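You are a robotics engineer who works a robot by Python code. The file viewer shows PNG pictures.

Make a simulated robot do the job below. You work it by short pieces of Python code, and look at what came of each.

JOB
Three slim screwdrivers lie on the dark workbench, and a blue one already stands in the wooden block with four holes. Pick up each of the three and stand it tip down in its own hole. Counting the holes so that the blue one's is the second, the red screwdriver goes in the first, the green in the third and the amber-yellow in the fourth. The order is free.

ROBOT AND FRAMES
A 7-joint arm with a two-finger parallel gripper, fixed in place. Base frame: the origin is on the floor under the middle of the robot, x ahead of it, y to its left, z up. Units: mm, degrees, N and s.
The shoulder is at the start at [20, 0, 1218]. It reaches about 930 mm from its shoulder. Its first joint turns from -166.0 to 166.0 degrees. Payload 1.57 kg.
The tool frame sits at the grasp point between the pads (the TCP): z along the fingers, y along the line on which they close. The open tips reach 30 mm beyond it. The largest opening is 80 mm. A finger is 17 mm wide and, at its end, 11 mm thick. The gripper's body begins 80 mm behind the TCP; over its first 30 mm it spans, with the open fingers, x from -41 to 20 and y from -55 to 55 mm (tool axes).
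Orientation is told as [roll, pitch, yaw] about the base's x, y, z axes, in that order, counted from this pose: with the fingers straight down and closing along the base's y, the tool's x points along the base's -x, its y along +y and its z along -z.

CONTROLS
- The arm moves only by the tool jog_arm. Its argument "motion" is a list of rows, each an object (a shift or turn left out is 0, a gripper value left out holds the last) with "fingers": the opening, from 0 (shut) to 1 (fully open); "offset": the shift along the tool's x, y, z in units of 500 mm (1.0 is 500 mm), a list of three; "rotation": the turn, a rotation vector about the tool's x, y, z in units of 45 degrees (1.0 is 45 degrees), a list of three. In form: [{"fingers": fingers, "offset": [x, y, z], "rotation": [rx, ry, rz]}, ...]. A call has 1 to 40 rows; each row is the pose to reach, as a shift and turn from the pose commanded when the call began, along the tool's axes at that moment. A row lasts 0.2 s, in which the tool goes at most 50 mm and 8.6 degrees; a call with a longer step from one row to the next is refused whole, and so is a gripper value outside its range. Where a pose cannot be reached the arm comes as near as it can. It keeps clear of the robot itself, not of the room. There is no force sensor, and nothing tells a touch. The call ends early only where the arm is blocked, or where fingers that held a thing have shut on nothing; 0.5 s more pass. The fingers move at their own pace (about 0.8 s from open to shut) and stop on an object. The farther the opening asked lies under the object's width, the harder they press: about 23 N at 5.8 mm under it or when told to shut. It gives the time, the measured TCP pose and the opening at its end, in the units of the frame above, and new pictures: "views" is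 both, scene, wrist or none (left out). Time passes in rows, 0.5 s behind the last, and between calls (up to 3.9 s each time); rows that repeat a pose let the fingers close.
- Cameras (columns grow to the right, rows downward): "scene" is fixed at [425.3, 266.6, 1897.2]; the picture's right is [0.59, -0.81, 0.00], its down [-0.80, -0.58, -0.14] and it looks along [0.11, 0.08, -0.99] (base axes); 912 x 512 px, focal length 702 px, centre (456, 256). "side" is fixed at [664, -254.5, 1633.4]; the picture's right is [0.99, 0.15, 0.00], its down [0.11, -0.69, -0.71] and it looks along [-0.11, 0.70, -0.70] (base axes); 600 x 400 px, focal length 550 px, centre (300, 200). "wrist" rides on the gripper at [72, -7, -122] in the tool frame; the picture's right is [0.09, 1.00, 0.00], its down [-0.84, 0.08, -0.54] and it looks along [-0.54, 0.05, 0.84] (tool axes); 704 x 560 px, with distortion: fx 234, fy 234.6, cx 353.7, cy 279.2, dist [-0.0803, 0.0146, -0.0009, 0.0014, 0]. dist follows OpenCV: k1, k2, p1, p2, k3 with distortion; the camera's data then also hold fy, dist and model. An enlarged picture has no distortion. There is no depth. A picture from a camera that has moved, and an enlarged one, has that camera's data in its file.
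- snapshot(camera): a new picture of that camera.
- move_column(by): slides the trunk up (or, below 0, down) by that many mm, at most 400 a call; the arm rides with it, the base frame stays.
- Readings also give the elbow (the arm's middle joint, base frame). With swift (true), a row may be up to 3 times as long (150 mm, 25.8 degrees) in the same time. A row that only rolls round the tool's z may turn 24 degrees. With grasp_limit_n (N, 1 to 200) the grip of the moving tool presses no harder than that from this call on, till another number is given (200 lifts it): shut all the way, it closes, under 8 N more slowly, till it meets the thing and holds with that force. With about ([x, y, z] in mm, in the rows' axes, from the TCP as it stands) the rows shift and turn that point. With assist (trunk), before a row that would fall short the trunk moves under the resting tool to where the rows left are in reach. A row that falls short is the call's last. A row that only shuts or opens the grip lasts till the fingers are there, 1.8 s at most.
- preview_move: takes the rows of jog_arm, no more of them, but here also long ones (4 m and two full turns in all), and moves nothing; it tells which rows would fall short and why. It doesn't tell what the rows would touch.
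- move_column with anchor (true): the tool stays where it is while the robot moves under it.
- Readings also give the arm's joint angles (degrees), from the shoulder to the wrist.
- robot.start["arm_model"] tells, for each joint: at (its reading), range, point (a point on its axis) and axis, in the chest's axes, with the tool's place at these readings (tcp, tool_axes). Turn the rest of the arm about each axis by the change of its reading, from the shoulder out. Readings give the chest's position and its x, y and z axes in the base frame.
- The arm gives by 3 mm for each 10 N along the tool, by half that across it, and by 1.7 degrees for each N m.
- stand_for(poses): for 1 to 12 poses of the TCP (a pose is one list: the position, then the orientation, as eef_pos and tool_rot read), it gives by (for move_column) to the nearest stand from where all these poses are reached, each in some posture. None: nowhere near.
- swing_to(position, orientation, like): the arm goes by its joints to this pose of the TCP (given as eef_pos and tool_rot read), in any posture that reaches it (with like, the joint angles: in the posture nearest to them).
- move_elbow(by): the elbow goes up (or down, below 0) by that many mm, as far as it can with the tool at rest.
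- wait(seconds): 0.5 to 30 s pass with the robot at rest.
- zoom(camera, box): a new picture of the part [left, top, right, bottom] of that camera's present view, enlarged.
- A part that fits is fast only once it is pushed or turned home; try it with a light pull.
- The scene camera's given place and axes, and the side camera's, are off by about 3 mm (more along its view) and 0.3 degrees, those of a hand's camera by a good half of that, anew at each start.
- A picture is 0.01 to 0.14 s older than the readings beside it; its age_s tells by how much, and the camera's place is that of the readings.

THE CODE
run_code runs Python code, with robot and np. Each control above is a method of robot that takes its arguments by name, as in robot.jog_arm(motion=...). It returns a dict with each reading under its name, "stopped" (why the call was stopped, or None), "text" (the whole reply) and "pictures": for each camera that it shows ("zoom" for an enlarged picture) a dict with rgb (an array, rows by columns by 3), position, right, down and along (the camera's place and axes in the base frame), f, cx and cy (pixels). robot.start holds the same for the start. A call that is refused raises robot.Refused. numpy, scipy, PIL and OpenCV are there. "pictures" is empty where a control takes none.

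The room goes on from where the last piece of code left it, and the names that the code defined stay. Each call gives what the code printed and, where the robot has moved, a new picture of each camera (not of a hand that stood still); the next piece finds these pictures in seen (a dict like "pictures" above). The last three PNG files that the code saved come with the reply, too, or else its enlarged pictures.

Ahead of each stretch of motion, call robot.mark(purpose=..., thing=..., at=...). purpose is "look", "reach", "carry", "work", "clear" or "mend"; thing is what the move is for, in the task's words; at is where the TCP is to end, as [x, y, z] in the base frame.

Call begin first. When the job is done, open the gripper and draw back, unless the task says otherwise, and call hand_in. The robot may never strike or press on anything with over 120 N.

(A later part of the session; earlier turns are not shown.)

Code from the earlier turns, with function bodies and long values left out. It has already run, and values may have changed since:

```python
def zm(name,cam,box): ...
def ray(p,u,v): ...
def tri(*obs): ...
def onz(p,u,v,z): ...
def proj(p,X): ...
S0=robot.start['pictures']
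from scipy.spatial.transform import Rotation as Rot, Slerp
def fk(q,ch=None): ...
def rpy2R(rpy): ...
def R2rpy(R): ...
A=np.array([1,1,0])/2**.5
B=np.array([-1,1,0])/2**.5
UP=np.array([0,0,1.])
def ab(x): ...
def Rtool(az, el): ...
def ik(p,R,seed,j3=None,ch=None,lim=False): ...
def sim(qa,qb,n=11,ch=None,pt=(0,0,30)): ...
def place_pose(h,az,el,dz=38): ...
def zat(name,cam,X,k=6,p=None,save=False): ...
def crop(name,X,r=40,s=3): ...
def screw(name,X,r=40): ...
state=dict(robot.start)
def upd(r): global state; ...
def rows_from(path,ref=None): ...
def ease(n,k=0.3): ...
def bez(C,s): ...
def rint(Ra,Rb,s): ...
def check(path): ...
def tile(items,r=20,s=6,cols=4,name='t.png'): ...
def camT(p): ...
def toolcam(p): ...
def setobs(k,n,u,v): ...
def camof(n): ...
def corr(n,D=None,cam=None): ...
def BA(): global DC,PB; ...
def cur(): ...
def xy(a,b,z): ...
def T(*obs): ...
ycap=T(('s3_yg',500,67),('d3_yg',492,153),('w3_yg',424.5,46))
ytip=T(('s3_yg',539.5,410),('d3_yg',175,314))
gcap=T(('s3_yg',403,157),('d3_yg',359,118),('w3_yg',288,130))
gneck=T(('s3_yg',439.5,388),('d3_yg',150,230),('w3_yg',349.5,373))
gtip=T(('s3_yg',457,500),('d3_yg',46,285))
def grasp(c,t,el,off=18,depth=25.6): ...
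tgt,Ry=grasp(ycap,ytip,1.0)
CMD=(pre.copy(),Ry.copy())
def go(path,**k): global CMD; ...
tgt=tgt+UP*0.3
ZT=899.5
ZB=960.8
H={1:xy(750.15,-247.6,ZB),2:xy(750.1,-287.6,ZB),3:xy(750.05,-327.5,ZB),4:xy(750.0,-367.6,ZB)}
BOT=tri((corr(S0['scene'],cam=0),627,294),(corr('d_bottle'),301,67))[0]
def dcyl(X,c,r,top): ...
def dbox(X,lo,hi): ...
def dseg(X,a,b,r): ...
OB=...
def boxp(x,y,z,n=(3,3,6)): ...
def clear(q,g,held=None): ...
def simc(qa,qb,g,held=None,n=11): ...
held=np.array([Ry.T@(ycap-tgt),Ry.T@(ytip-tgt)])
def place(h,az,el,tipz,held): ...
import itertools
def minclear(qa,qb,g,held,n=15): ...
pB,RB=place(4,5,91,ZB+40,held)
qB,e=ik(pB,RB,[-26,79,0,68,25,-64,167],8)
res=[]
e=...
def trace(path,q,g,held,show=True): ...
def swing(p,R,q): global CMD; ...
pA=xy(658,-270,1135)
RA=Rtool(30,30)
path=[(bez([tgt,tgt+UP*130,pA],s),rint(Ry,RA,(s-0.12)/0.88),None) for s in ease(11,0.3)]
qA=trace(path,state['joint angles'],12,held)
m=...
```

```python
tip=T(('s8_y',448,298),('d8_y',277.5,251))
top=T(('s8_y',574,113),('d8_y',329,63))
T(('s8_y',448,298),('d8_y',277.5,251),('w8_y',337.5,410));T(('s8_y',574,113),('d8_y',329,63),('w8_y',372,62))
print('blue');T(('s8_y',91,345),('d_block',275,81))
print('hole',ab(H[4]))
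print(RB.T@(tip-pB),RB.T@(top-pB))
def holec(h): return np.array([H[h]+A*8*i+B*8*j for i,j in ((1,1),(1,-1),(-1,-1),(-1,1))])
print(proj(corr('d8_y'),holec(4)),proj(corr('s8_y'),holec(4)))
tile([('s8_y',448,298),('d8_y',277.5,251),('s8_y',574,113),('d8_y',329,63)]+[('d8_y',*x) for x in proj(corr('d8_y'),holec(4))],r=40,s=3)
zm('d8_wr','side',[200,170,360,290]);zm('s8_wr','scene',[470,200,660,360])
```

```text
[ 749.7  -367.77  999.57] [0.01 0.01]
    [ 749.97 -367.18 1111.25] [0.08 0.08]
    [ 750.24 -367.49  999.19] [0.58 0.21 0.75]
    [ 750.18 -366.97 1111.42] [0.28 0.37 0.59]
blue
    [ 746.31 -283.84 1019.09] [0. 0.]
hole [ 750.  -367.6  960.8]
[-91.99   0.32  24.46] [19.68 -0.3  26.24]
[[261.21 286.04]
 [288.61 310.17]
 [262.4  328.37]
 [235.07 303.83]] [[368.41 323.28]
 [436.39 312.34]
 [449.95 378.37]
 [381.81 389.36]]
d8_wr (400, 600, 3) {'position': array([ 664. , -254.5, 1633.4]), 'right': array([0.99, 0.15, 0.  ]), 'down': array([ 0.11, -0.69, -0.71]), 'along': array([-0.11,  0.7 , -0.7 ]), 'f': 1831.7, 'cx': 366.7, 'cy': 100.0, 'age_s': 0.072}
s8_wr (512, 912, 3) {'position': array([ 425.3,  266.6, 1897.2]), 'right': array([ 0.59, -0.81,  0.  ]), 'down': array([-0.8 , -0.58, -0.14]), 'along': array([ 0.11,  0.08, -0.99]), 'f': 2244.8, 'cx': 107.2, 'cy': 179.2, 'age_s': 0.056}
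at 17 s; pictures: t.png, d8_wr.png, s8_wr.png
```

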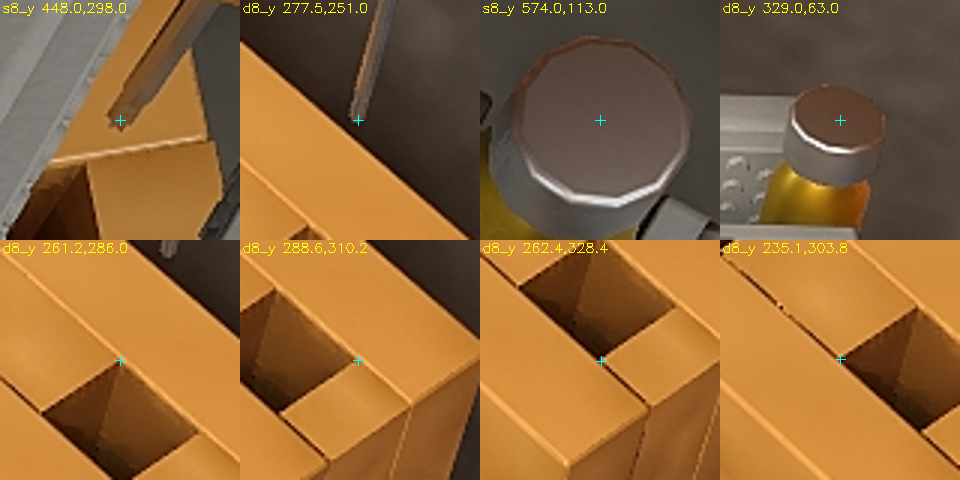

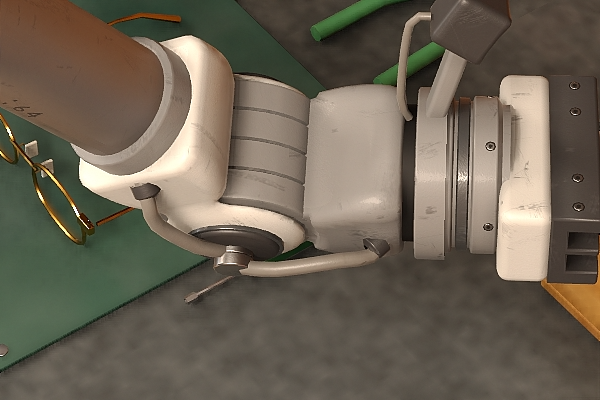

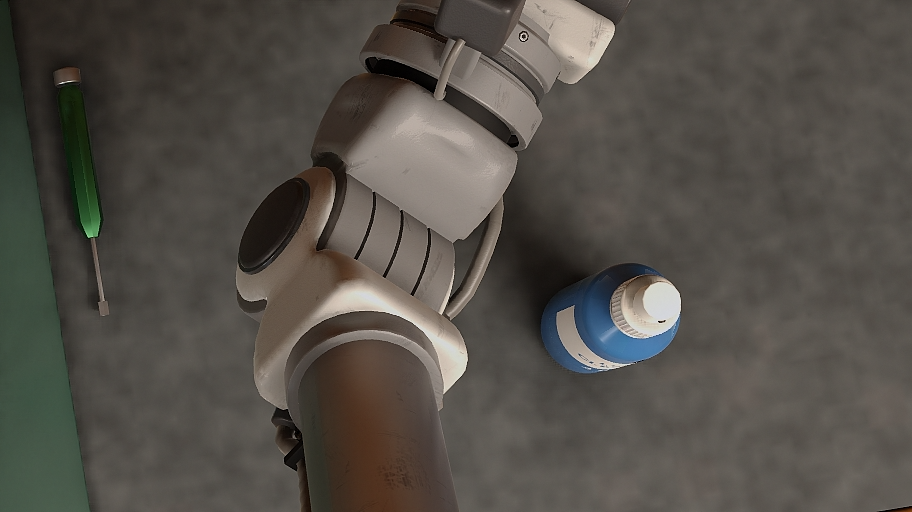

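```python
pC=pB-UP*91.3+A*0.15-B*0.1
path=[(pB+(pC-pB)*s,RB,None) for s in ease(11,0.35)]
r=go(path)
zat('d9_y','side',H[4]+UP*30,k=5,save=True)
zat('s9_y','scene',H[4]+UP*30,k=6,save=True)
print(proj(corr('d9_y'),top+pC-pB),proj(corr('s9_y'),top+pC-pB))
```

```text
t: 19.7
eef_pos: [766.0, 268.3, 999.7]
tool_rot: [168.8, 89.1, -6.1]
grip_width: 11.2
joint angles: [-17.4, 79.3, 13.9, 67.8, 16.1, -62.3, 157.8]
elbow: [360.0, 115.7, 1253.8]
joints allow a turn about the tool's z of: [70.0, -360.0]
trunk travel left (down, up): [-399.0, 81.0]
chest position: [-0.0, 0.5, 1219.9]
chest axes: [[1.0, 0.0, -0.0001], [0.0, 1.0, 0.0], [0.0001, 0.0, 1.0]]
cmd [764.35 268.15 999.81] [180.  89.   5.] cam [ 764.75  268.67 1000.63] [166.22  89.03  -8.71] stopped None
[[302.64 136.34]] [[496.64 224.25]]
at 20 s; pictures: scene, wrist, side, d9_y.png, s9_y.png
```

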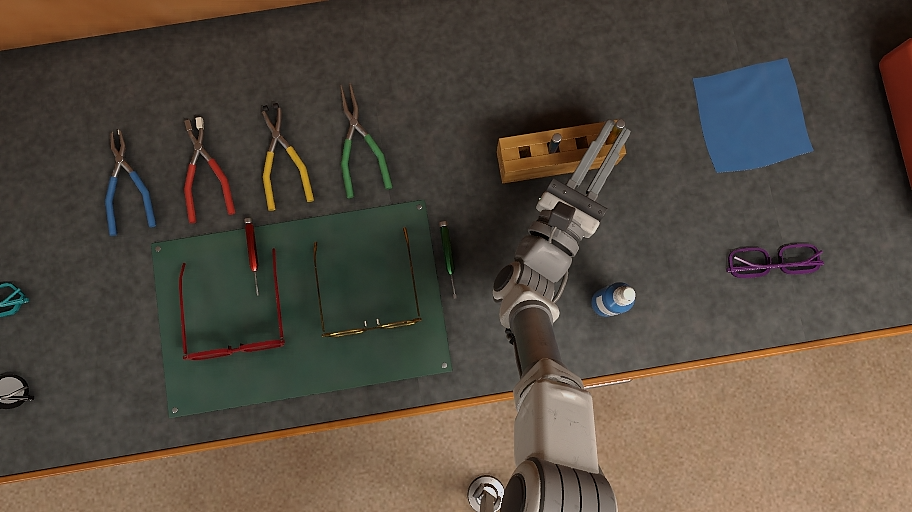

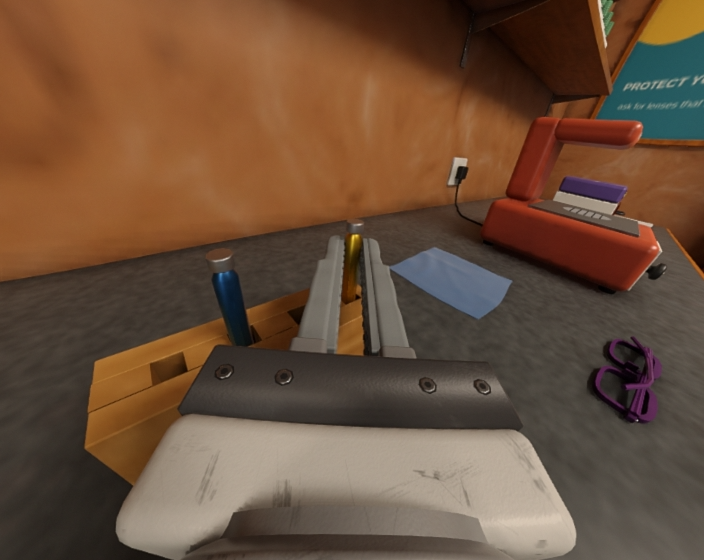

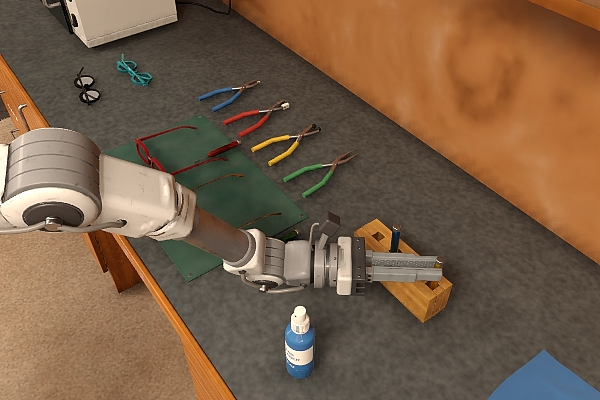

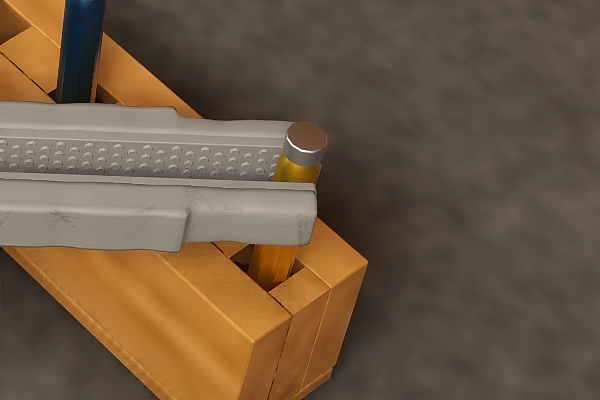

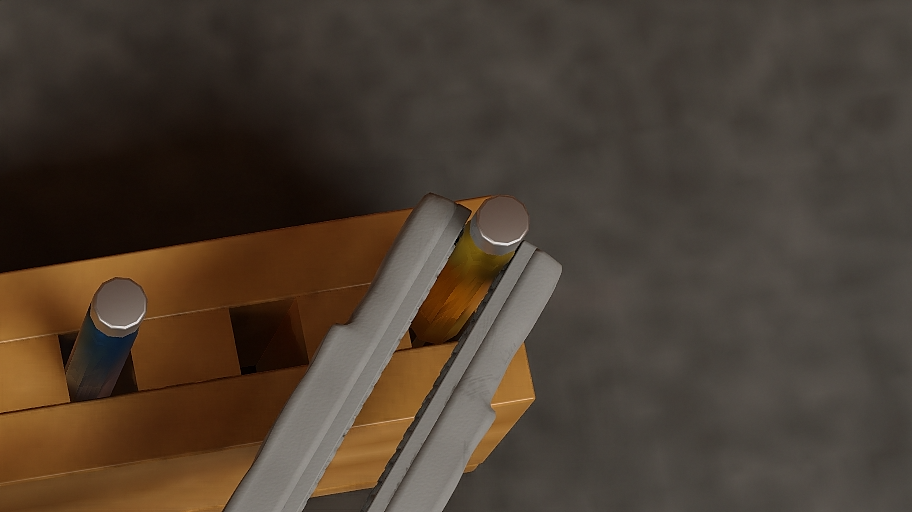

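```python
ytop=T(('s9_y',502,221),('d9_y',307,135))
print('mat edge',ab(onz(corr('s3_yg'),340,190,902)),ab(onz(corr('s3_yg'),317,45,902)),ab(onz(corr('w5_y'),92,200,902)))
OB['yellow']=lambda X:dseg(X,H[4],H[4]+UP*55,9)
OB.pop('green')
tg,Rg=grasp(gcap,gtip,0.0,off=19,depth=26.0);tg=tg-B*0.7;print(ab(tg))
preg=tg+UP*70
qg,e=ik(preg,Rg,[-46,70,-25,55,28,60,159],-18);print(qg,e)
res=[]
for back,z,left,el in itertools.product((50,80,110),(1030,1060,1090),(0,25),(91,80,70)):
    pA=pC-RB[:,2]*back+B*left;pA[2]=z;RA=Rtool(8,el);qA,e=ik(pA,RA,state['joint angles'],12)
    m,L=minclear(qA,qg,20,None,21);res.append((round(L+np.linalg.norm(pA-pC)),back,z,left,el,m,qA.round(0)))
for x in sorted(res,key=lambda x:x[0]):
    if x[5][0]>18:print(x)
```

```text
[ 750.36 -368.25 1021.27] [0.12 0.12]
mat edge [ 672.76 -100.04  902.  ] [ 719.82 -100.22  902.  ] [682.2  -98.81 902.  ]
[ 660.43 -121.69  930.85]
[-43.36  64.29 -18.    53.81  18.02  64.18 162.74] 3.298000645541341e-06
at 20 s; pictures: none, as the robot has not moved
```

```python
for x in sorted(res,key=lambda x:-x[5][0])[:5]:print(x)
preg=tg+UP*100
qg,e=ik(preg,Rg,[-46,70,-25,55,28,60,159],-15);print(qg,e)
res=[]
for a,b,z,el in itertools.product((670,640,610),(-290,-250,-210),(1040,1075),(85,72)):
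    pA=xy(a,b,z);RA=Rtool(18,el);qA,e=ik(pA,RA,state['joint angles'],12)
    m,L=minclear(qA,qg,20,None,21);res.append((round(L+np.linalg.norm(pA-pC)),a,b,z,el,m,qA.round(0)))
for x in sorted(res,key=lambda x:x[0]):
    if x[5][0]>18:print(x)
```

```text
(381, 110, 1090, 25, 70, (16.6, 'block', 'fing', 0.5), array([-22.,  46.,  12., 105.,  33., -48., 156.]))
(369, 80, 1090, 25, 70, (14.2, 'block', 'fing', 0.55), array([-21.,  49.,  12.,  99.,  33., -44., 153.]))
(381, 110, 1090, 0, 70, (12.4, 'block', 'fing', 0.55), array([-19.,  47.,  12., 104.,  30., -46., 156.]))
(372, 80, 1090, 0, 70, (8.2, 'blue', 'fing', 0.3), array([-18.,  49.,  12.,  97.,  31., -42., 154.]))
(359, 110, 1060, 25, 70, (3.7, 'block', 'fing', 0.5), array([-22.,  50.,  12., 104.,  31., -50., 157.]))
[-42.04  61.54 -15.    53.33  14.35  66.63 164.43] 4.4587284640195005e-06
(353, 670, -210, 1075, 72, (23.7, 'block', 'fing', 0.45), array([-24.,  49.,  12., 105.,  21., -49., 161.]))
(371, 640, -210, 1075, 72, (22.9, 'block', 'fing', 0.5), array([-22.,  47.,  12., 111.,  19., -52., 164.]))
(389, 610, -250, 1040, 72, (18.6, 'block', 'fing', 0.45), array([-16.,  50.,  12., 113.,  10., -57., 167.]))
(393, 610, -290, 1040, 72, (20.6, 'block', 'fing', 0.55), array([-11.,  51.,  12., 110.,   5., -54., 169.]))
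(394, 610, -210, 1040, 72, (20.8, 'block', 'fing', 0.5), array([-21.,  50.,  12., 116.,  15., -59., 167.]))
(398, 610, -250, 1075, 72, (24.3, 'block', 'fing', 0.5), array([-16.,  45.,  12., 115.,  11., -53., 167.]))
(400, 610, -210, 1075, 72, (24.8, 'block', 'fing', 0.55), array([-21.,  44.,  12., 117.,  17., -56., 166.]))
(406, 610, -290, 1075, 72, (23.3, 'block', 'fing', 0.55), array([-11.,  46.,  12., 112.,   6., -50., 169.]))
at 20 s; pictures: none, as the robot has not moved
```

```python
pA=xy(660,-200,1085);RA=Rtool(20,70)
path=[(pC,RB,21)]+[(bez([pC,pC-RB[:,2]*70+UP*25,pC-RB[:,2]*130+UP*75,pA],s),rint(RB,RA,(s-0.15)/0.85),None) for s in ease(9,0.35)]
check(path);qA=trace(path,state['joint angles'],21,None)
m=minclear(qA,qg,21,None,21);print(m)
if m[0][0]>24:
    robot.mark(purpose='clear',thing='amber-yellow screwdriver',at=pA.round(1).tolist())
    r=go(path)
    m=minclear(np.array(state['joint angles']),qg,21,None,21);print(m)
    zat('d10','side',H[3]+UP*30,k=4);zat('s10','scene',H[3]+UP*30,k=6,save=True)
    if m[0][0]>22 and not r['stopped']:
        robot.mark(purpose='reach',thing='green screwdriver',at=tg.round(1).tolist())
        r=swing(preg,Rg,qg)
        zat('w11_g','wrist',(gcap+gneck)/2,k=3.5,save=True)
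        zat('d11_g','side',gcap-A*25+UP*50,k=4,save=True)
        print(proj(corr('w11_g'),[gcap,gneck,gtip]))
```

```text
rows 10 max step [35.5  5.2]
[ 730. -351. 1000.] [-17.  79.  14.  68.  16. -63. 158.] 0.0 table:42(wrist) block:29(fing) bottle:40(wrist) blue:29(fing) yellow:1(fing)
[ 726. -347. 1002.] [-17.  78.  14.  70.  16. -64. 158.] 0.0 table:44(wrist) block:31(fing) bottle:43(wrist) blue:29(fing) yellow:2(fing)
[ 713. -336. 1008.] [-17.  76.  14.  76.  17. -66. 159.] 0.0 table:50(wrist) block:37(fing) bottle:45(body) blue:29(fing) yellow:12(fing)
[ 693. -319. 1021.] [-16.  70.  15.  85.  16. -68. 159.] 0.0 table:72(wrist) block:51(fing) bottle:41(body) blue:30(fing) yellow:37(fing)
[ 672. -296. 1038.] [-15.  63.  16.  95.  15. -66. 160.] 0.0 table:105(body) block:68(fing) bottle:47(body) blue:32(fing) yellow:68(fing)
[ 657. -271. 1055.] [-15.  57.  17. 102.  15. -62. 159.] 0.0 table:129(body) block:87(fing) bottle:59(body) blue:53(fing) yellow:96(fing)
[ 651. -245. 1070.] [-15.  52.  19. 107.  17. -57. 158.] 0.0 table:150(body) block:102(fing) bottle:81(body) blue:76(fing) yellow:122(fing)
[ 653. -221. 1080.] [-16.  49.  20. 108.  19. -52. 157.] 0.0 table:163(fing) block:109(fing) bottle:105(body) blue:89(fing) yellow:141(fing)
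[ 658. -205. 1084.] [-17.  47.  20. 108.  20. -49. 156.] 0.0 table:166(fing) block:113(fing) bottle:121(body) blue:93(fing) yellow:152(fing)
[ 660. -200. 1085.] [-17.  47.  20. 108.  21. -48. 155.] 0.0 table:167(fing) block:114(fing) bottle:126(body) blue:95(fing) yellow:156(fing)
((29.9, 'block', 'fing', 0.45), np.float64(180.01069339853152))
t: 22.4
eef_pos: [607.6, 325.5, 1087.7]
tool_rot: [0.3, 70.0, -159.8]
grip_width: 21.5
joint angles: [-14.0, 47.8, 24.5, 107.9, 21.7, -48.8, 151.6]
elbow: [295.9, 81.8, 1435.1]
joints allow a turn about the tool's z of: [110.0, -360.0]
trunk travel left (down, up): [-399.0, 81.0]
chest position: [-0.1, -1.5, 1218.9]
chest axes: [[1.0, 0.0, -0.0002], [0.0, 1.0, 0.0002], [0.0002, -0.0002, 1.0]]
cmd [ 608.11  325.27 1085.  ] [   0.   70. -160.] cam [ 606.92  325.12 1086.34] [   0.31   70.01 -159.84] stopped None
((30.3, 'block', 'fing', 0.45), np.float64(184.4211754673473))
t: 25.5
eef_pos: [553.6, 380.7, 1031.1]
tool_rot: [0.1, 0.1, -135.4]
grip_width: 21.5
joint angles: [-42.3, 61.7, -15.5, 53.5, 14.8, 66.3, 164.1]
elbow: [274.0, 218.4, 1360.1]
trunk travel left (down, up): [-399.0, 81.0]
chest position: [-0.2, -1.3, 1219.4]
chest axes: [[1.0, 0.0, 0.0], [0.0, 1.0, 0.0001], [0.0, -0.0001, 1.0]]
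cmd [ 553.04  380.95 1030.85] [   0.      0.   -135.45] cam [ 553.98  382.41 1031.5 ] [ 0.02 -0.22  0.04]
[[365.22 175.04]
 [345.61 390.3 ]
 [338.1  473.61]]
at 26 s; pictures: scene, wrist, side, s10.png, w11_g.png, d11_g.png
```

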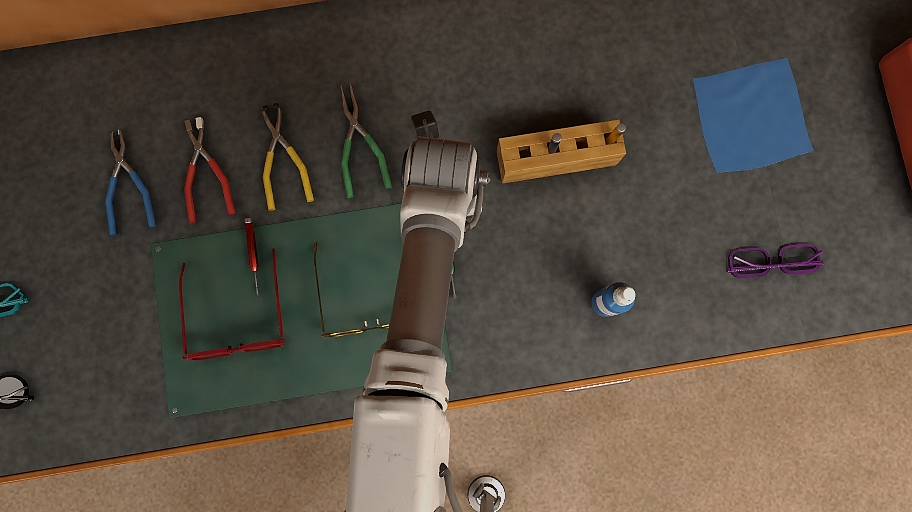

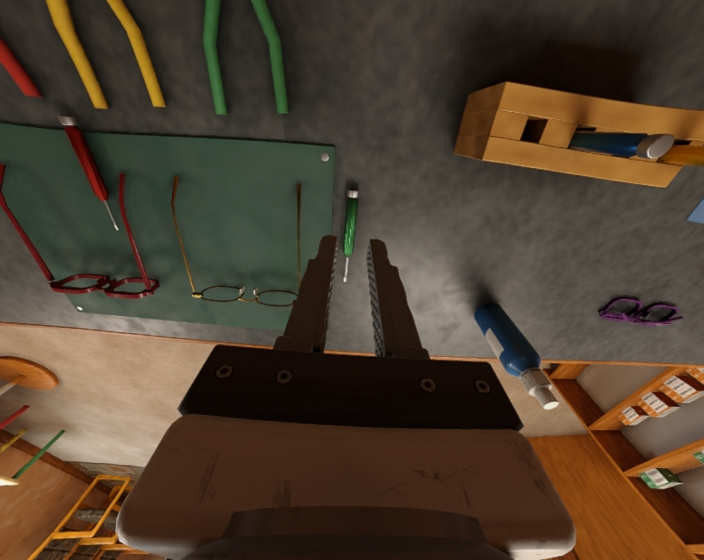

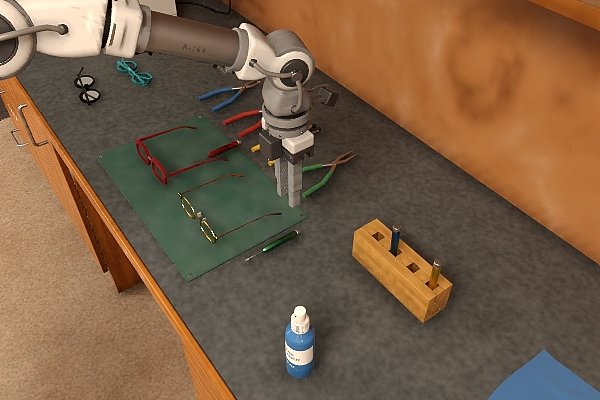

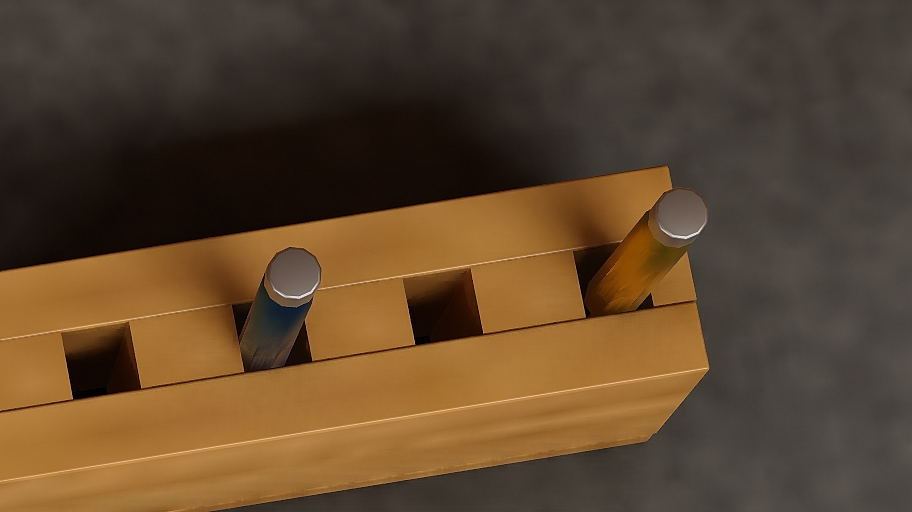

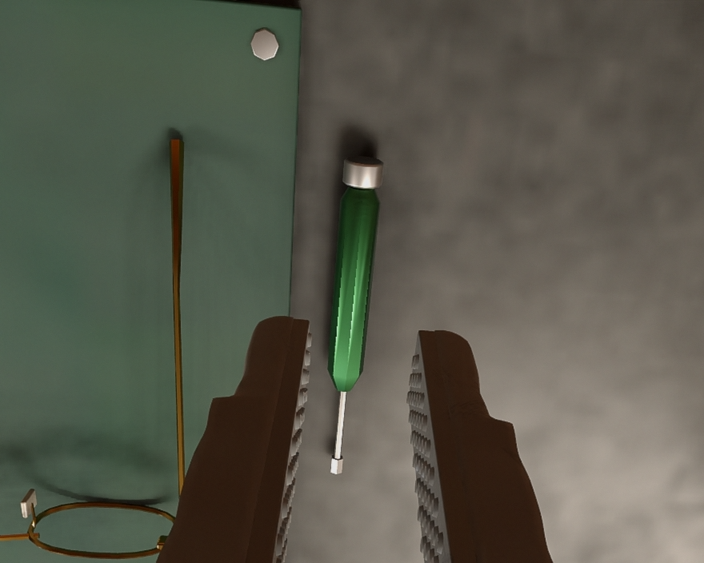

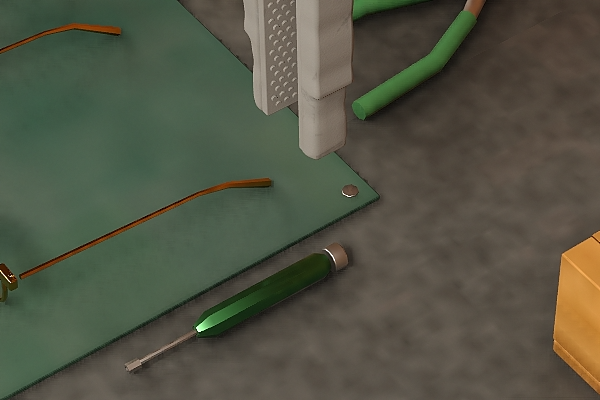

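```python
tg2=tg-B*0.5
path=[(preg+(tg2-preg)*s,Rg,None) for s in ease(9,0.4)]
r=go(path)
zat('w12_g','wrist',(gcap+gneck)/2,k=3.5,save=True)
zat('d12_g','side',gcap-A*25+UP*15,k=6,save=True)
print(proj(corr('w12_g'),[gcap,gneck,gtip]))
print(proj(corr('d12_g'),[tg2+Rg@[-8.33,-11.5,30]]))
```

```text
t: 27.6
eef_pos: [554.3, 380.2, 929.9]
tool_rot: [0.1, 0.1, -135.3]
grip_width: 21.5
joint angles: [-41.6, 71.0, -14.5, 52.2, 16.2, 58.4, 163.5]
elbow: [286.9, 226.8, 1305.4]
joints allow a turn about the tool's z of: [10.0, -360.0]
trunk travel left (down, up): [-399.0, 81.0]
chest position: [-0.2, -1.3, 1219.4]
chest axes: [[1.0, 0.0, 0.0], [0.0, 1.0, 0.0], [0.0, 0.0, 1.0]]
cmd [553.4  380.59 930.85] [   0.      0.   -135.45] cam [555.91 382.1  930.51] [   0.02    0.08 -135.35] stopped None
[[368.6  121.04]
 [341.25 408.79]
 [331.75 510.02]]
[[257.52 230.39]]
at 28 s; pictures: scene, wrist, side, w12_g.png, d12_g.png
```

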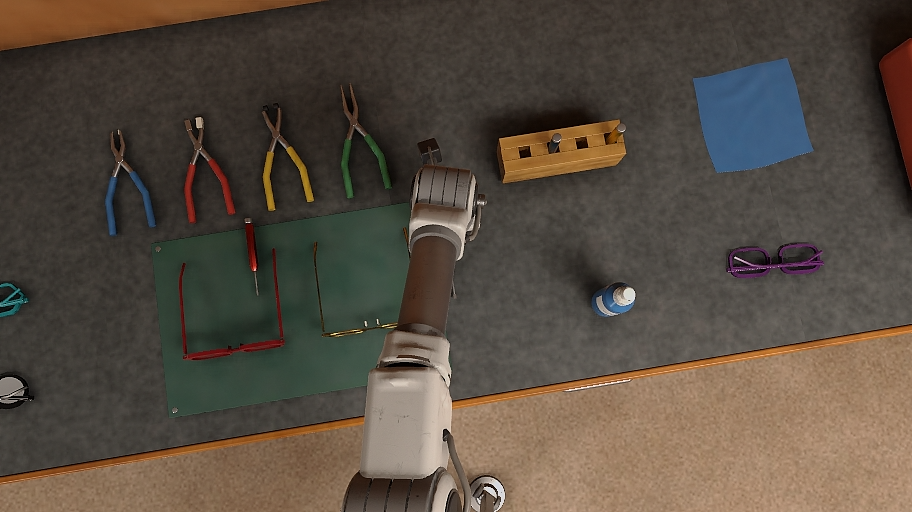

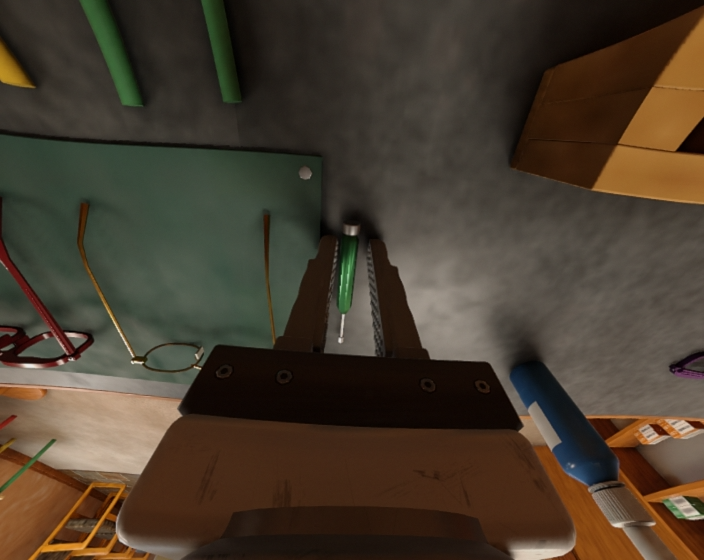

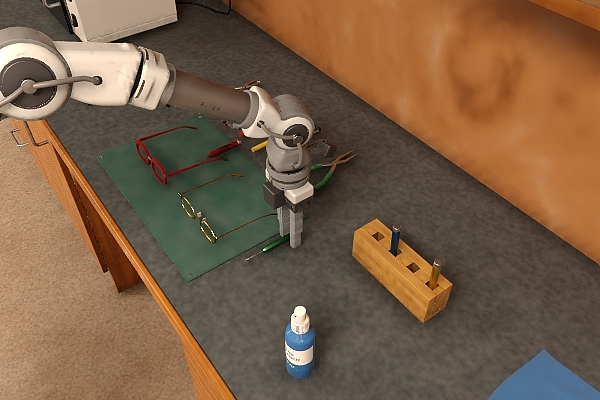

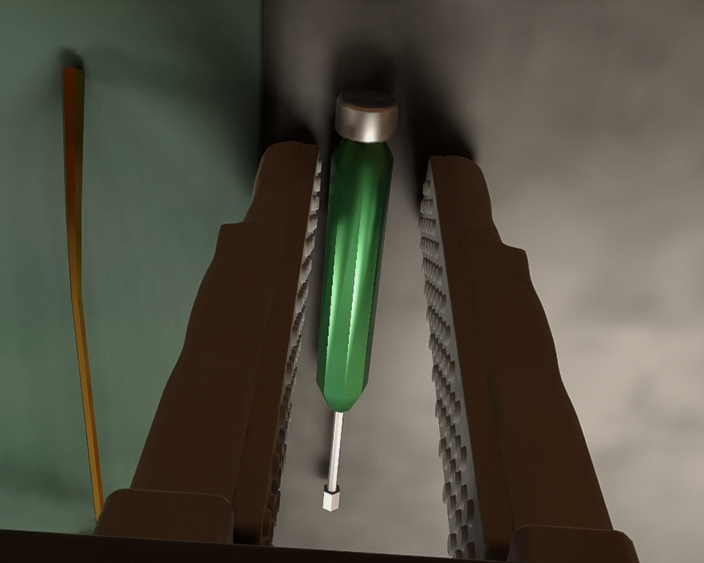

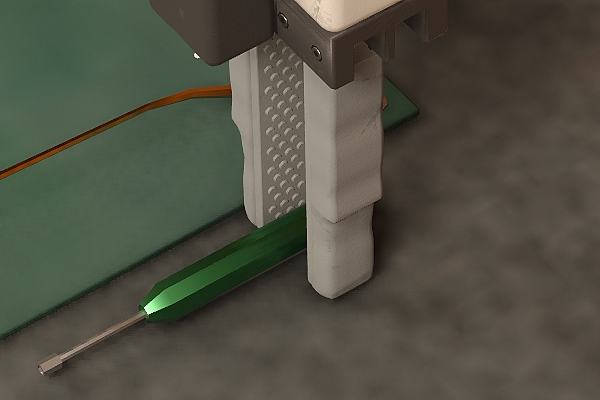

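```python
r=go([(tg2,Rg,0)],grasp_limit_n=16)
zat('w13_g','wrist',(gcap+gneck)/2,k=3.5,save=True)
held=np.array([[16.3,0,26.0],[-92.2,0,26.0]])
for az in (10,13,16,19):
  for j3 in (15,):
    p,R=place(3,az,90,908,held);q,e=ik(p,R,[-26,79,0,68,25,-64,167],j3);print(az,q.round(0),' '.join(f'{o}:{d:.0f}({k})' for o,(d,k) in clear(q,20).items()))
pB,RB=place(3,16,90,ZB+45,held);qB,e=ik(pB,RB,[-26,79,0,68,25,-64,167],16);print(qB)
res=[]
for a,b,z,el in itertools.product((620,660),(-220,-260,-290),(1110,1140),(22,30)):
    pA=xy(a,b,z);RA=Rtool(28,el);qA,e=ik(pA,RA,state['joint angles'],-14)
    m,L=minclear(qA,qB,12,held);res.append((round(L+np.linalg.norm(pA-tg2)),a,b,z,el,m,qA.round(0)))
for x in sorted(res,key=lambda x:x[0]):
    if x[5][0]>15:print(x)
```

```text
t: 28.4
eef_pos: [554.2, 380.3, 929.4]
tool_rot: [0.1, 0.1, -135.3]
grip_width: 11.7
joint angles: [-41.6, 71.0, -14.5, 52.2, 16.2, 58.3, 163.5]
elbow: [286.9, 226.8, 1305.4]
joints allow a turn about the tool's z of: [10.0, -360.0]
trunk travel left (down, up): [-399.0, 81.0]
chest position: [-0.2, -1.3, 1219.3]
chest axes: [[1.0, 0.0, 0.0], [0.0, 1.0, 0.0], [0.0, 0.0, 1.0]]
cmd [553.4  380.59 930.85] [   0.      0.   -135.45] cam [555.83 382.24 929.98] [   0.01    0.1  -135.35] stopped None
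10 [-18.  76.  15.  75.  12. -64. 160.] table:46(wrist) block:29(fing) bottle:61(wrist) blue:1(fing) yellow:13(fing)
13 [-16.  76.  15.  76.   8. -63. 162.] table:47(wrist) block:29(fing) bottle:49(wrist) blue:2(fing) yellow:12(fing)
16 [-15.  76.  15.  76.   3. -62. 164.] table:48(wrist) block:29(fing) bottle:38(wrist) blue:4(fing) yellow:11(fing)
19 [-14.  76.  15.  77.  -2. -62. 166.] table:48(wrist) block:29(fing) bottle:26(wrist) blue:5(fing) yellow:11(fing)
[-13.97  62.64  16.    84.66   6.27 -57.87 162.42]
(351, 660, -260, 1110, 30, (17.8, 'block', 'sd', 0.64), array([-32.,  44., -14.,  79.,  23.,  30., 159.]))
(367, 660, -290, 1110, 30, (16.7, 'block', 'sd', 0.71), array([-29.,  46., -14.,  75.,  25.,  32., 156.]))
(376, 620, -260, 1110, 30, (23.0, 'block', 'sd', 0.71), array([-31.,  39., -14.,  89.,  27.,  26., 153.]))
(378, 660, -260, 1140, 30, (19.5, 'blue', 'sd', 0.57), array([-32.,  42., -14.,  77.,  21.,  33., 161.]))
(389, 620, -260, 1110, 22, (16.1, 'block', 'sd', 0.71), array([-31.,  42., -14.,  80.,  19.,  38., 162.]))
(392, 660, -290, 1140, 30, (23.1, 'yellow', 'sd', 0.71), array([-29.,  44., -14.,  73.,  23.,  35., 158.]))
(394, 620, -290, 1110, 30, (22.2, 'block', 'sd', 0.79), array([-28.,  41., -14.,  85.,  29.,  28., 149.]))
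(398, 660, -260, 1140, 22, (15.1, 'blue', 'sd', 0.57), array([-31.,  46., -14.,  67.,  16.,  47., 166.]))
(399, 620, -260, 1140, 30, (25.0, 'blue', 'sd', 0.71), array([-31.,  36., -14.,  87.,  23.,  29., 157.]))
(405, 620, -290, 1110, 22, (15.5, 'block', 'sd', 0.71), array([-28.,  44., -14.,  77.,  20.,  40., 158.]))
(412, 660, -290, 1140, 22, (18.9, 'block', 'sd', 0.64), array([-28.,  48., -14.,  63.,  17.,  49., 164.]))
(414, 620, -260, 1140, 22, (19.2, 'blue', 'sd', 0.64), array([-31.,  40., -14.,  79.,  17.,  42., 163.]))
(415, 620, -290, 1140, 30, (26.3, 'yellow', 'sd', 0.79), array([-28.,  38., -14.,  84.,  26.,  31., 153.]))
(428, 620, -290, 1140, 22, (22.8, 'block', 'sd', 0.71), array([-28.,  42., -14.,  75.,  18.,  43., 160.]))
at 28 s; pictures: scene, wrist, side, w13_g.png
```

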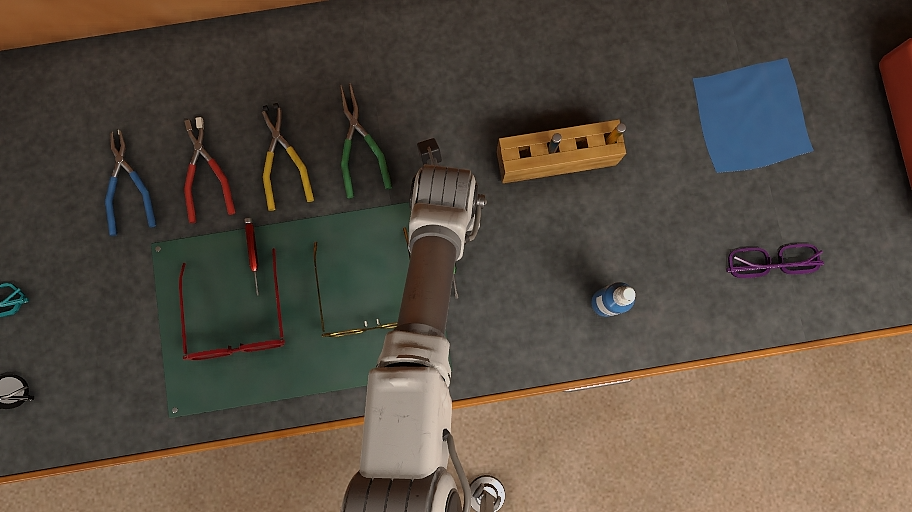

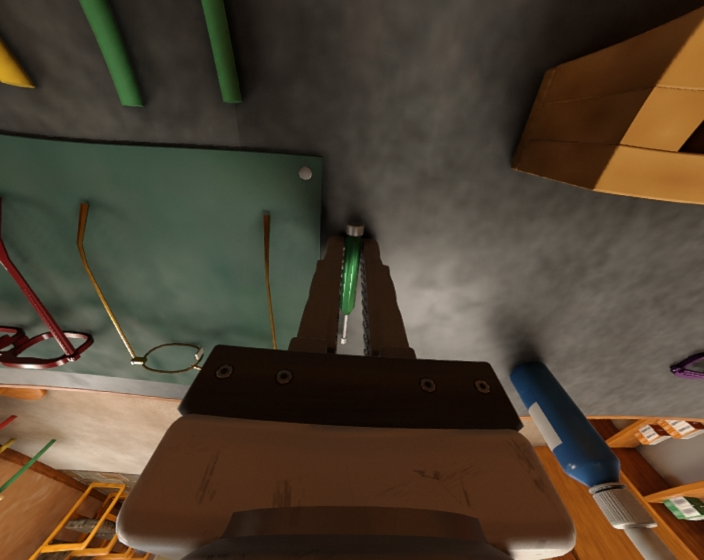

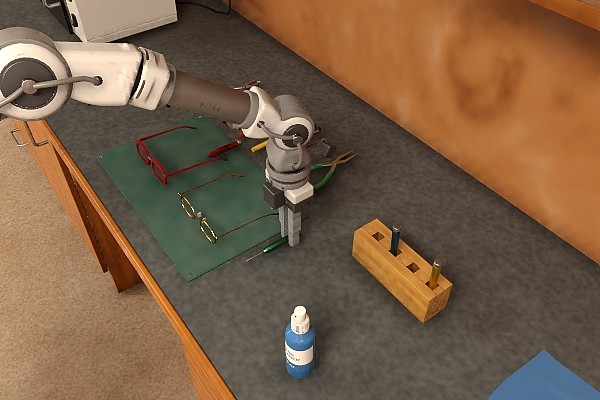

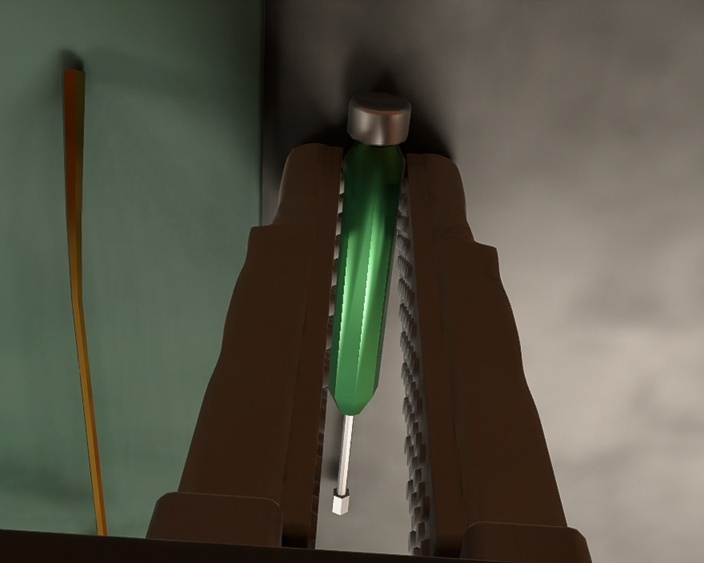

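```python
pB,RB=place(3,17,90,ZB+55,held);qB,e=ik(pB,RB,[-26,79,0,68,25,-64,167],17);print(qB)
pA=xy(630,-270,1130);RA=Rtool(28,30)
path=[(bez([tg2,tg2+UP*125,pA],s),rint(Rg,RA,(s-0.12)/0.88),None) for s in ease(11,0.3)]
check(path);qA=trace(path,state['joint angles'],12,held)
m=minclear(qA,qB,12,held);print(m)
if m[0][0]>24:
    robot.mark(purpose='carry',thing='green screwdriver',at=place(3,17,90,908,held)[0].round(1).tolist())
    r=go(path)
    m=minclear(np.array(state['joint angles']),qB,12,held);print(m)
    if m[0][0]>22 and r['grip_width']>9 and not r['stopped']:
        r=swing(pB,RB,qB)
        zat('d14','side',H[3]+UP*85,k=3.3,save=True)
        zat('s14','scene',H[3]+UP*70,k=6,save=True)
        zat('w14','wrist',pB+RB@[-40,0,25],k=3,save=True)
```

```text
[-12.83  61.48  17.    85.37   4.77 -56.92 162.47]
rows 11 max step [37.1  5. ]
[ 660. -122.  936.] [-42.  70. -15.  53.  16.  59. 164.] 0.0 table:4(sd) block:85(body) bottle:173(body) blue:127(body) yellow:203(body)
[ 660. -123.  950.] [-42.  69. -15.  53.  16.  60. 164.] 0.0 table:19(sd) block:90(fing) bottle:173(body) blue:126(body) yellow:203(body)
[ 659. -127.  973.] [-42.  65. -15.  57.  16.  58. 164.] 0.0 table:40(sd) block:88(fing) bottle:173(body) blue:129(body) yellow:203(body)
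[ 658. -136. 1003.] [-42.  59. -16.  64.  17.  53. 164.] 0.0 table:65(sd) block:84(fing) bottle:170(body) blue:138(body) yellow:207(body)
[ 655. -150. 1030.] [-42.  54. -16.  70.  18.  48. 164.] 0.0 table:86(sd) block:85(fing) bottle:163(body) blue:131(fing) yellow:205(fing)
[ 651. -169. 1056.] [-41.  50. -17.  74.  19.  43. 163.] 0.0 table:106(sd) block:94(sd) bottle:151(sd) blue:118(fing) yellow:189(fing)
[ 646. -193. 1080.] [-39.  46. -17.  78.  20.  39. 162.] 0.0 table:123(sd) block:110(sd) bottle:132(sd) blue:109(fing) yellow:172(fing)
[ 640. -222. 1102.] [-36.  43. -16.  82.  22.  35. 160.] 0.0 table:140(sd) block:132(sd) bottle:110(sd) blue:106(sd) yellow:158(fing)
[ 635. -248. 1118.] [-33.  40. -15.  83.  23.  32. 158.] 0.0 table:152(sd) block:149(fing) bottle:92(sd) blue:110(sd) yellow:151(fing)
[ 631. -264. 1127.] [-31.  39. -14.  84.  24.  30. 156.] 0.0 table:158(sd) block:159(fing) bottle:79(sd) blue:117(sd) yellow:149(fing)
[ 630. -270. 1130.] [-31.  39. -14.  84.  25.  29. 155.] 0.0 table:160(sd) block:162(fing) bottle:74(sd) blue:119(sd) yellow:148(fing)
((29.6, 'yellow', 'sd', 1.0), np.float64(138.71806639631922))
t: 31.0
eef_pos: [635.4, 253.0, 1129.7]
tool_rot: [-0.1, 30.2, -152.1]
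grip_width: 11.6
joint angles: [-30.7, 39.0, -14.5, 84.6, 25.9, 29.2, 154.1]
elbow: [239.3, 119.7, 1479.9]
joints allow a turn about the tool's z of: [40.0, -360.0]
trunk travel left (down, up): [-399.0, 81.0]
chest position: [-0.1, -1.4, 1219.3]
chest axes: [[1.0, 0.0, -0.0001], [0.0, 1.0, 0.0001], [0.0001, -0.0001, 1.0]]
cmd [ 636.4   254.56 1130.  ] [   0.   30. -152.] cam [ 637.09  253.08 1129.54] [  -0.12   30.25 -152.04] stopped None
((29.6, 'yellow', 'sd', 1.0), np.float64(139.81109701416312))
t: 33.4
eef_pos: [737.0, 291.2, 1108.2]
tool_rot: [-149.6, 90.1, 47.1]
grip_width: 11.6
joint angles: [-11.9, 61.9, 18.5, 85.4, 4.6, -57.2, 161.2]
elbow: [344.1, 78.4, 1361.9]
trunk travel left (down, up): [-399.0, 81.0]
chest position: [-0.2, -1.3, 1219.2]
chest axes: [[1.0, 0.0, 0.0], [0.0, 1.0, 0.0], [0.0, 0.0, 1.0]]
cmd [ 737.08  291.19 1108.  ] [163.  90.   0.] cam [ 736.67  291.5  1108.29] [ 0.05 -0.03 -0.24]
at 33 s; pictures: scene, wrist, side, d14.png, s14.png, w14.png
```

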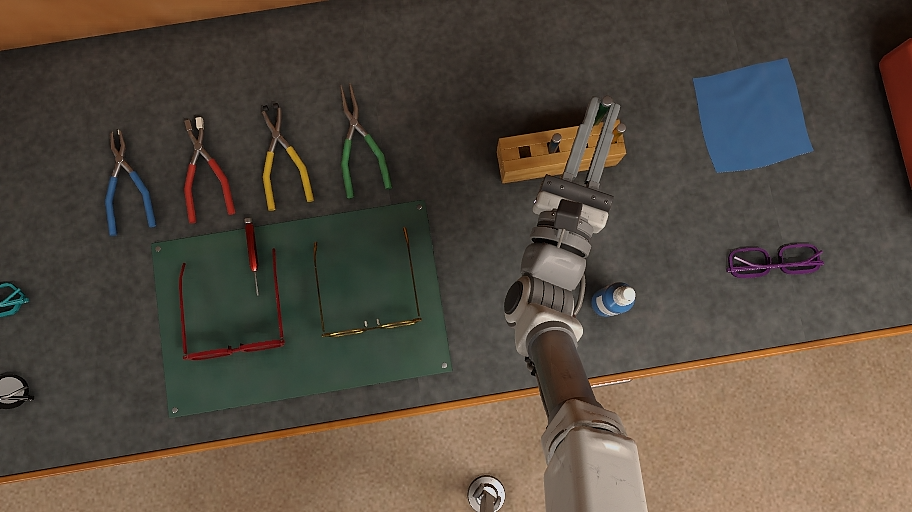

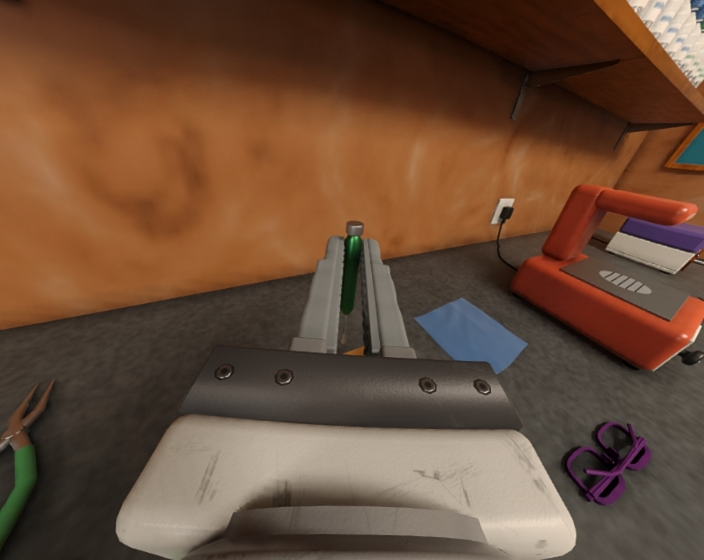

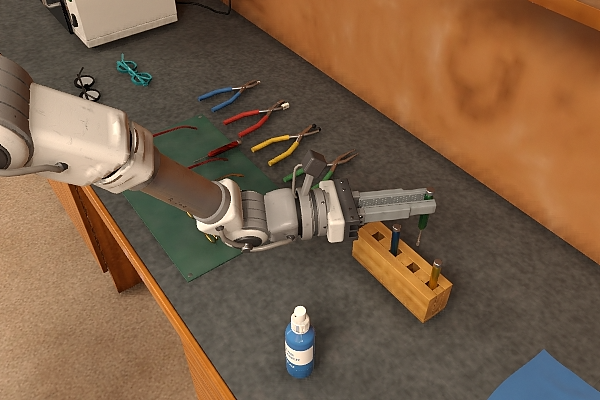

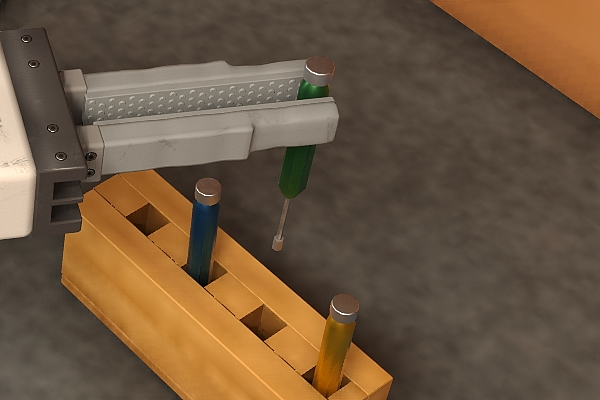

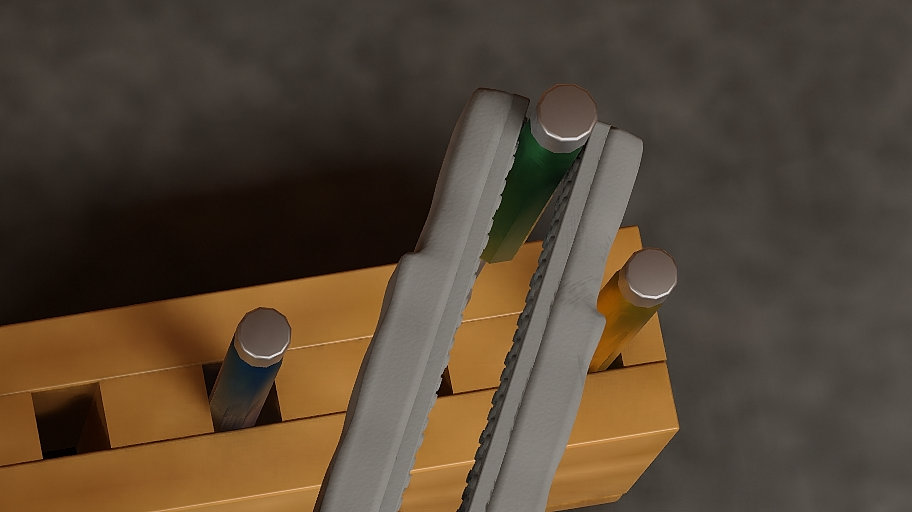

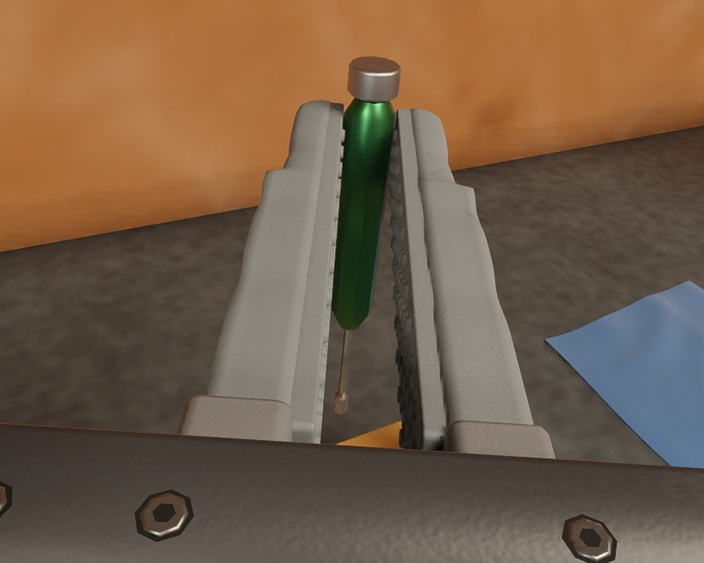

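```python
tip=T(('w14',340.5,412),('d14',276.5,247))
top=T(('s14',567,111),('d14',320.5,66))
T(('s14',567,111),('d14',320.5,66),('w14',375,64))
print('blue, amber');T(('s14',264,333),('d14',208.5,186));T(('s14',652,273),('d14',345.5,303))
print('hole',ab(H[3]))
print(RB.T@(tip-pB),RB.T@(top-pB))
print(proj(corr('d14'),top-UP*112),proj(corr('s14'),[top-UP*112,top-UP*78]))
tile([('w14',340.5,412),('d14',276.5,247),('s14',567,111),('d14',320.5,66)],r=40,s=3)
```

```text
[ 748.31 -326.31 1015.24] [0.39 0.39]
    [ 748.37 -327.38 1127.07] [0.14 0.14]
    [ 748.33 -327.09 1128.19] [0.2  1.01 1.17]
blue, amber
    [ 746.38 -283.65 1019.02] [0.01 0.01]
    [ 745.74 -369.03 1019.5 ] [0.04 0.04]
hole [ 750.05 -327.5   960.8 ]
[-92.76  -0.24  23.91] [19.07  0.68 24.46]
[[278.8  247.99]] [[457.27 298.12]
 [487.58 246.48]]
at 33 s; pictures: t.png
```

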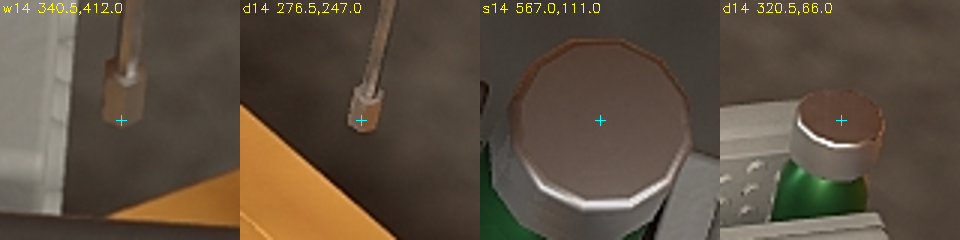

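```python
dxy=A*1.7-B*0.3
pC=pB-UP*107.0+dxy
path=[(pB-UP*107.0*s+dxy*min(1,s*2.5),RB,None) for s in ease(12,0.35)]
r=go(path)
zat('d15','side',H[3]+UP*30,k=5,save=True)
zat('s15','scene',H[3]+UP*30,k=6,save=True)
print(proj(corr('d15'),top+pC-pB),proj(corr('s15'),top+pC-pB))
```

```text
t: 36.1
eef_pos: [739.3, 291.9, 1002.2]
tool_rot: [-36.9, 89.9, 160.1]
grip_width: 11.6
joint angles: [-6.6, 78.8, 28.0, 76.1, -4.4, -61.5, 154.6]
elbow: [374.9, 58.6, 1260.4]
joints allow a turn about the tool's z of: [70.0, -360.0]
trunk travel left (down, up): [-399.0, 81.0]
chest position: [-0.0, 0.1, 1218.2]
chest axes: [[1.0, 0.0, 0.0], [0.0, 1.0, 0.0], [0.0, 0.0, 1.0]]
cmd [ 738.49  292.18 1001.  ] [163.  90.   0.] cam [ 738.86  292.03 1001.52] [-22.5   89.96 174.3 ] stopped None
[[302.92 136.92]] [[491.45 223.08]]
at 36 s; pictures: scene, wrist, side, d15.png, s15.png
```

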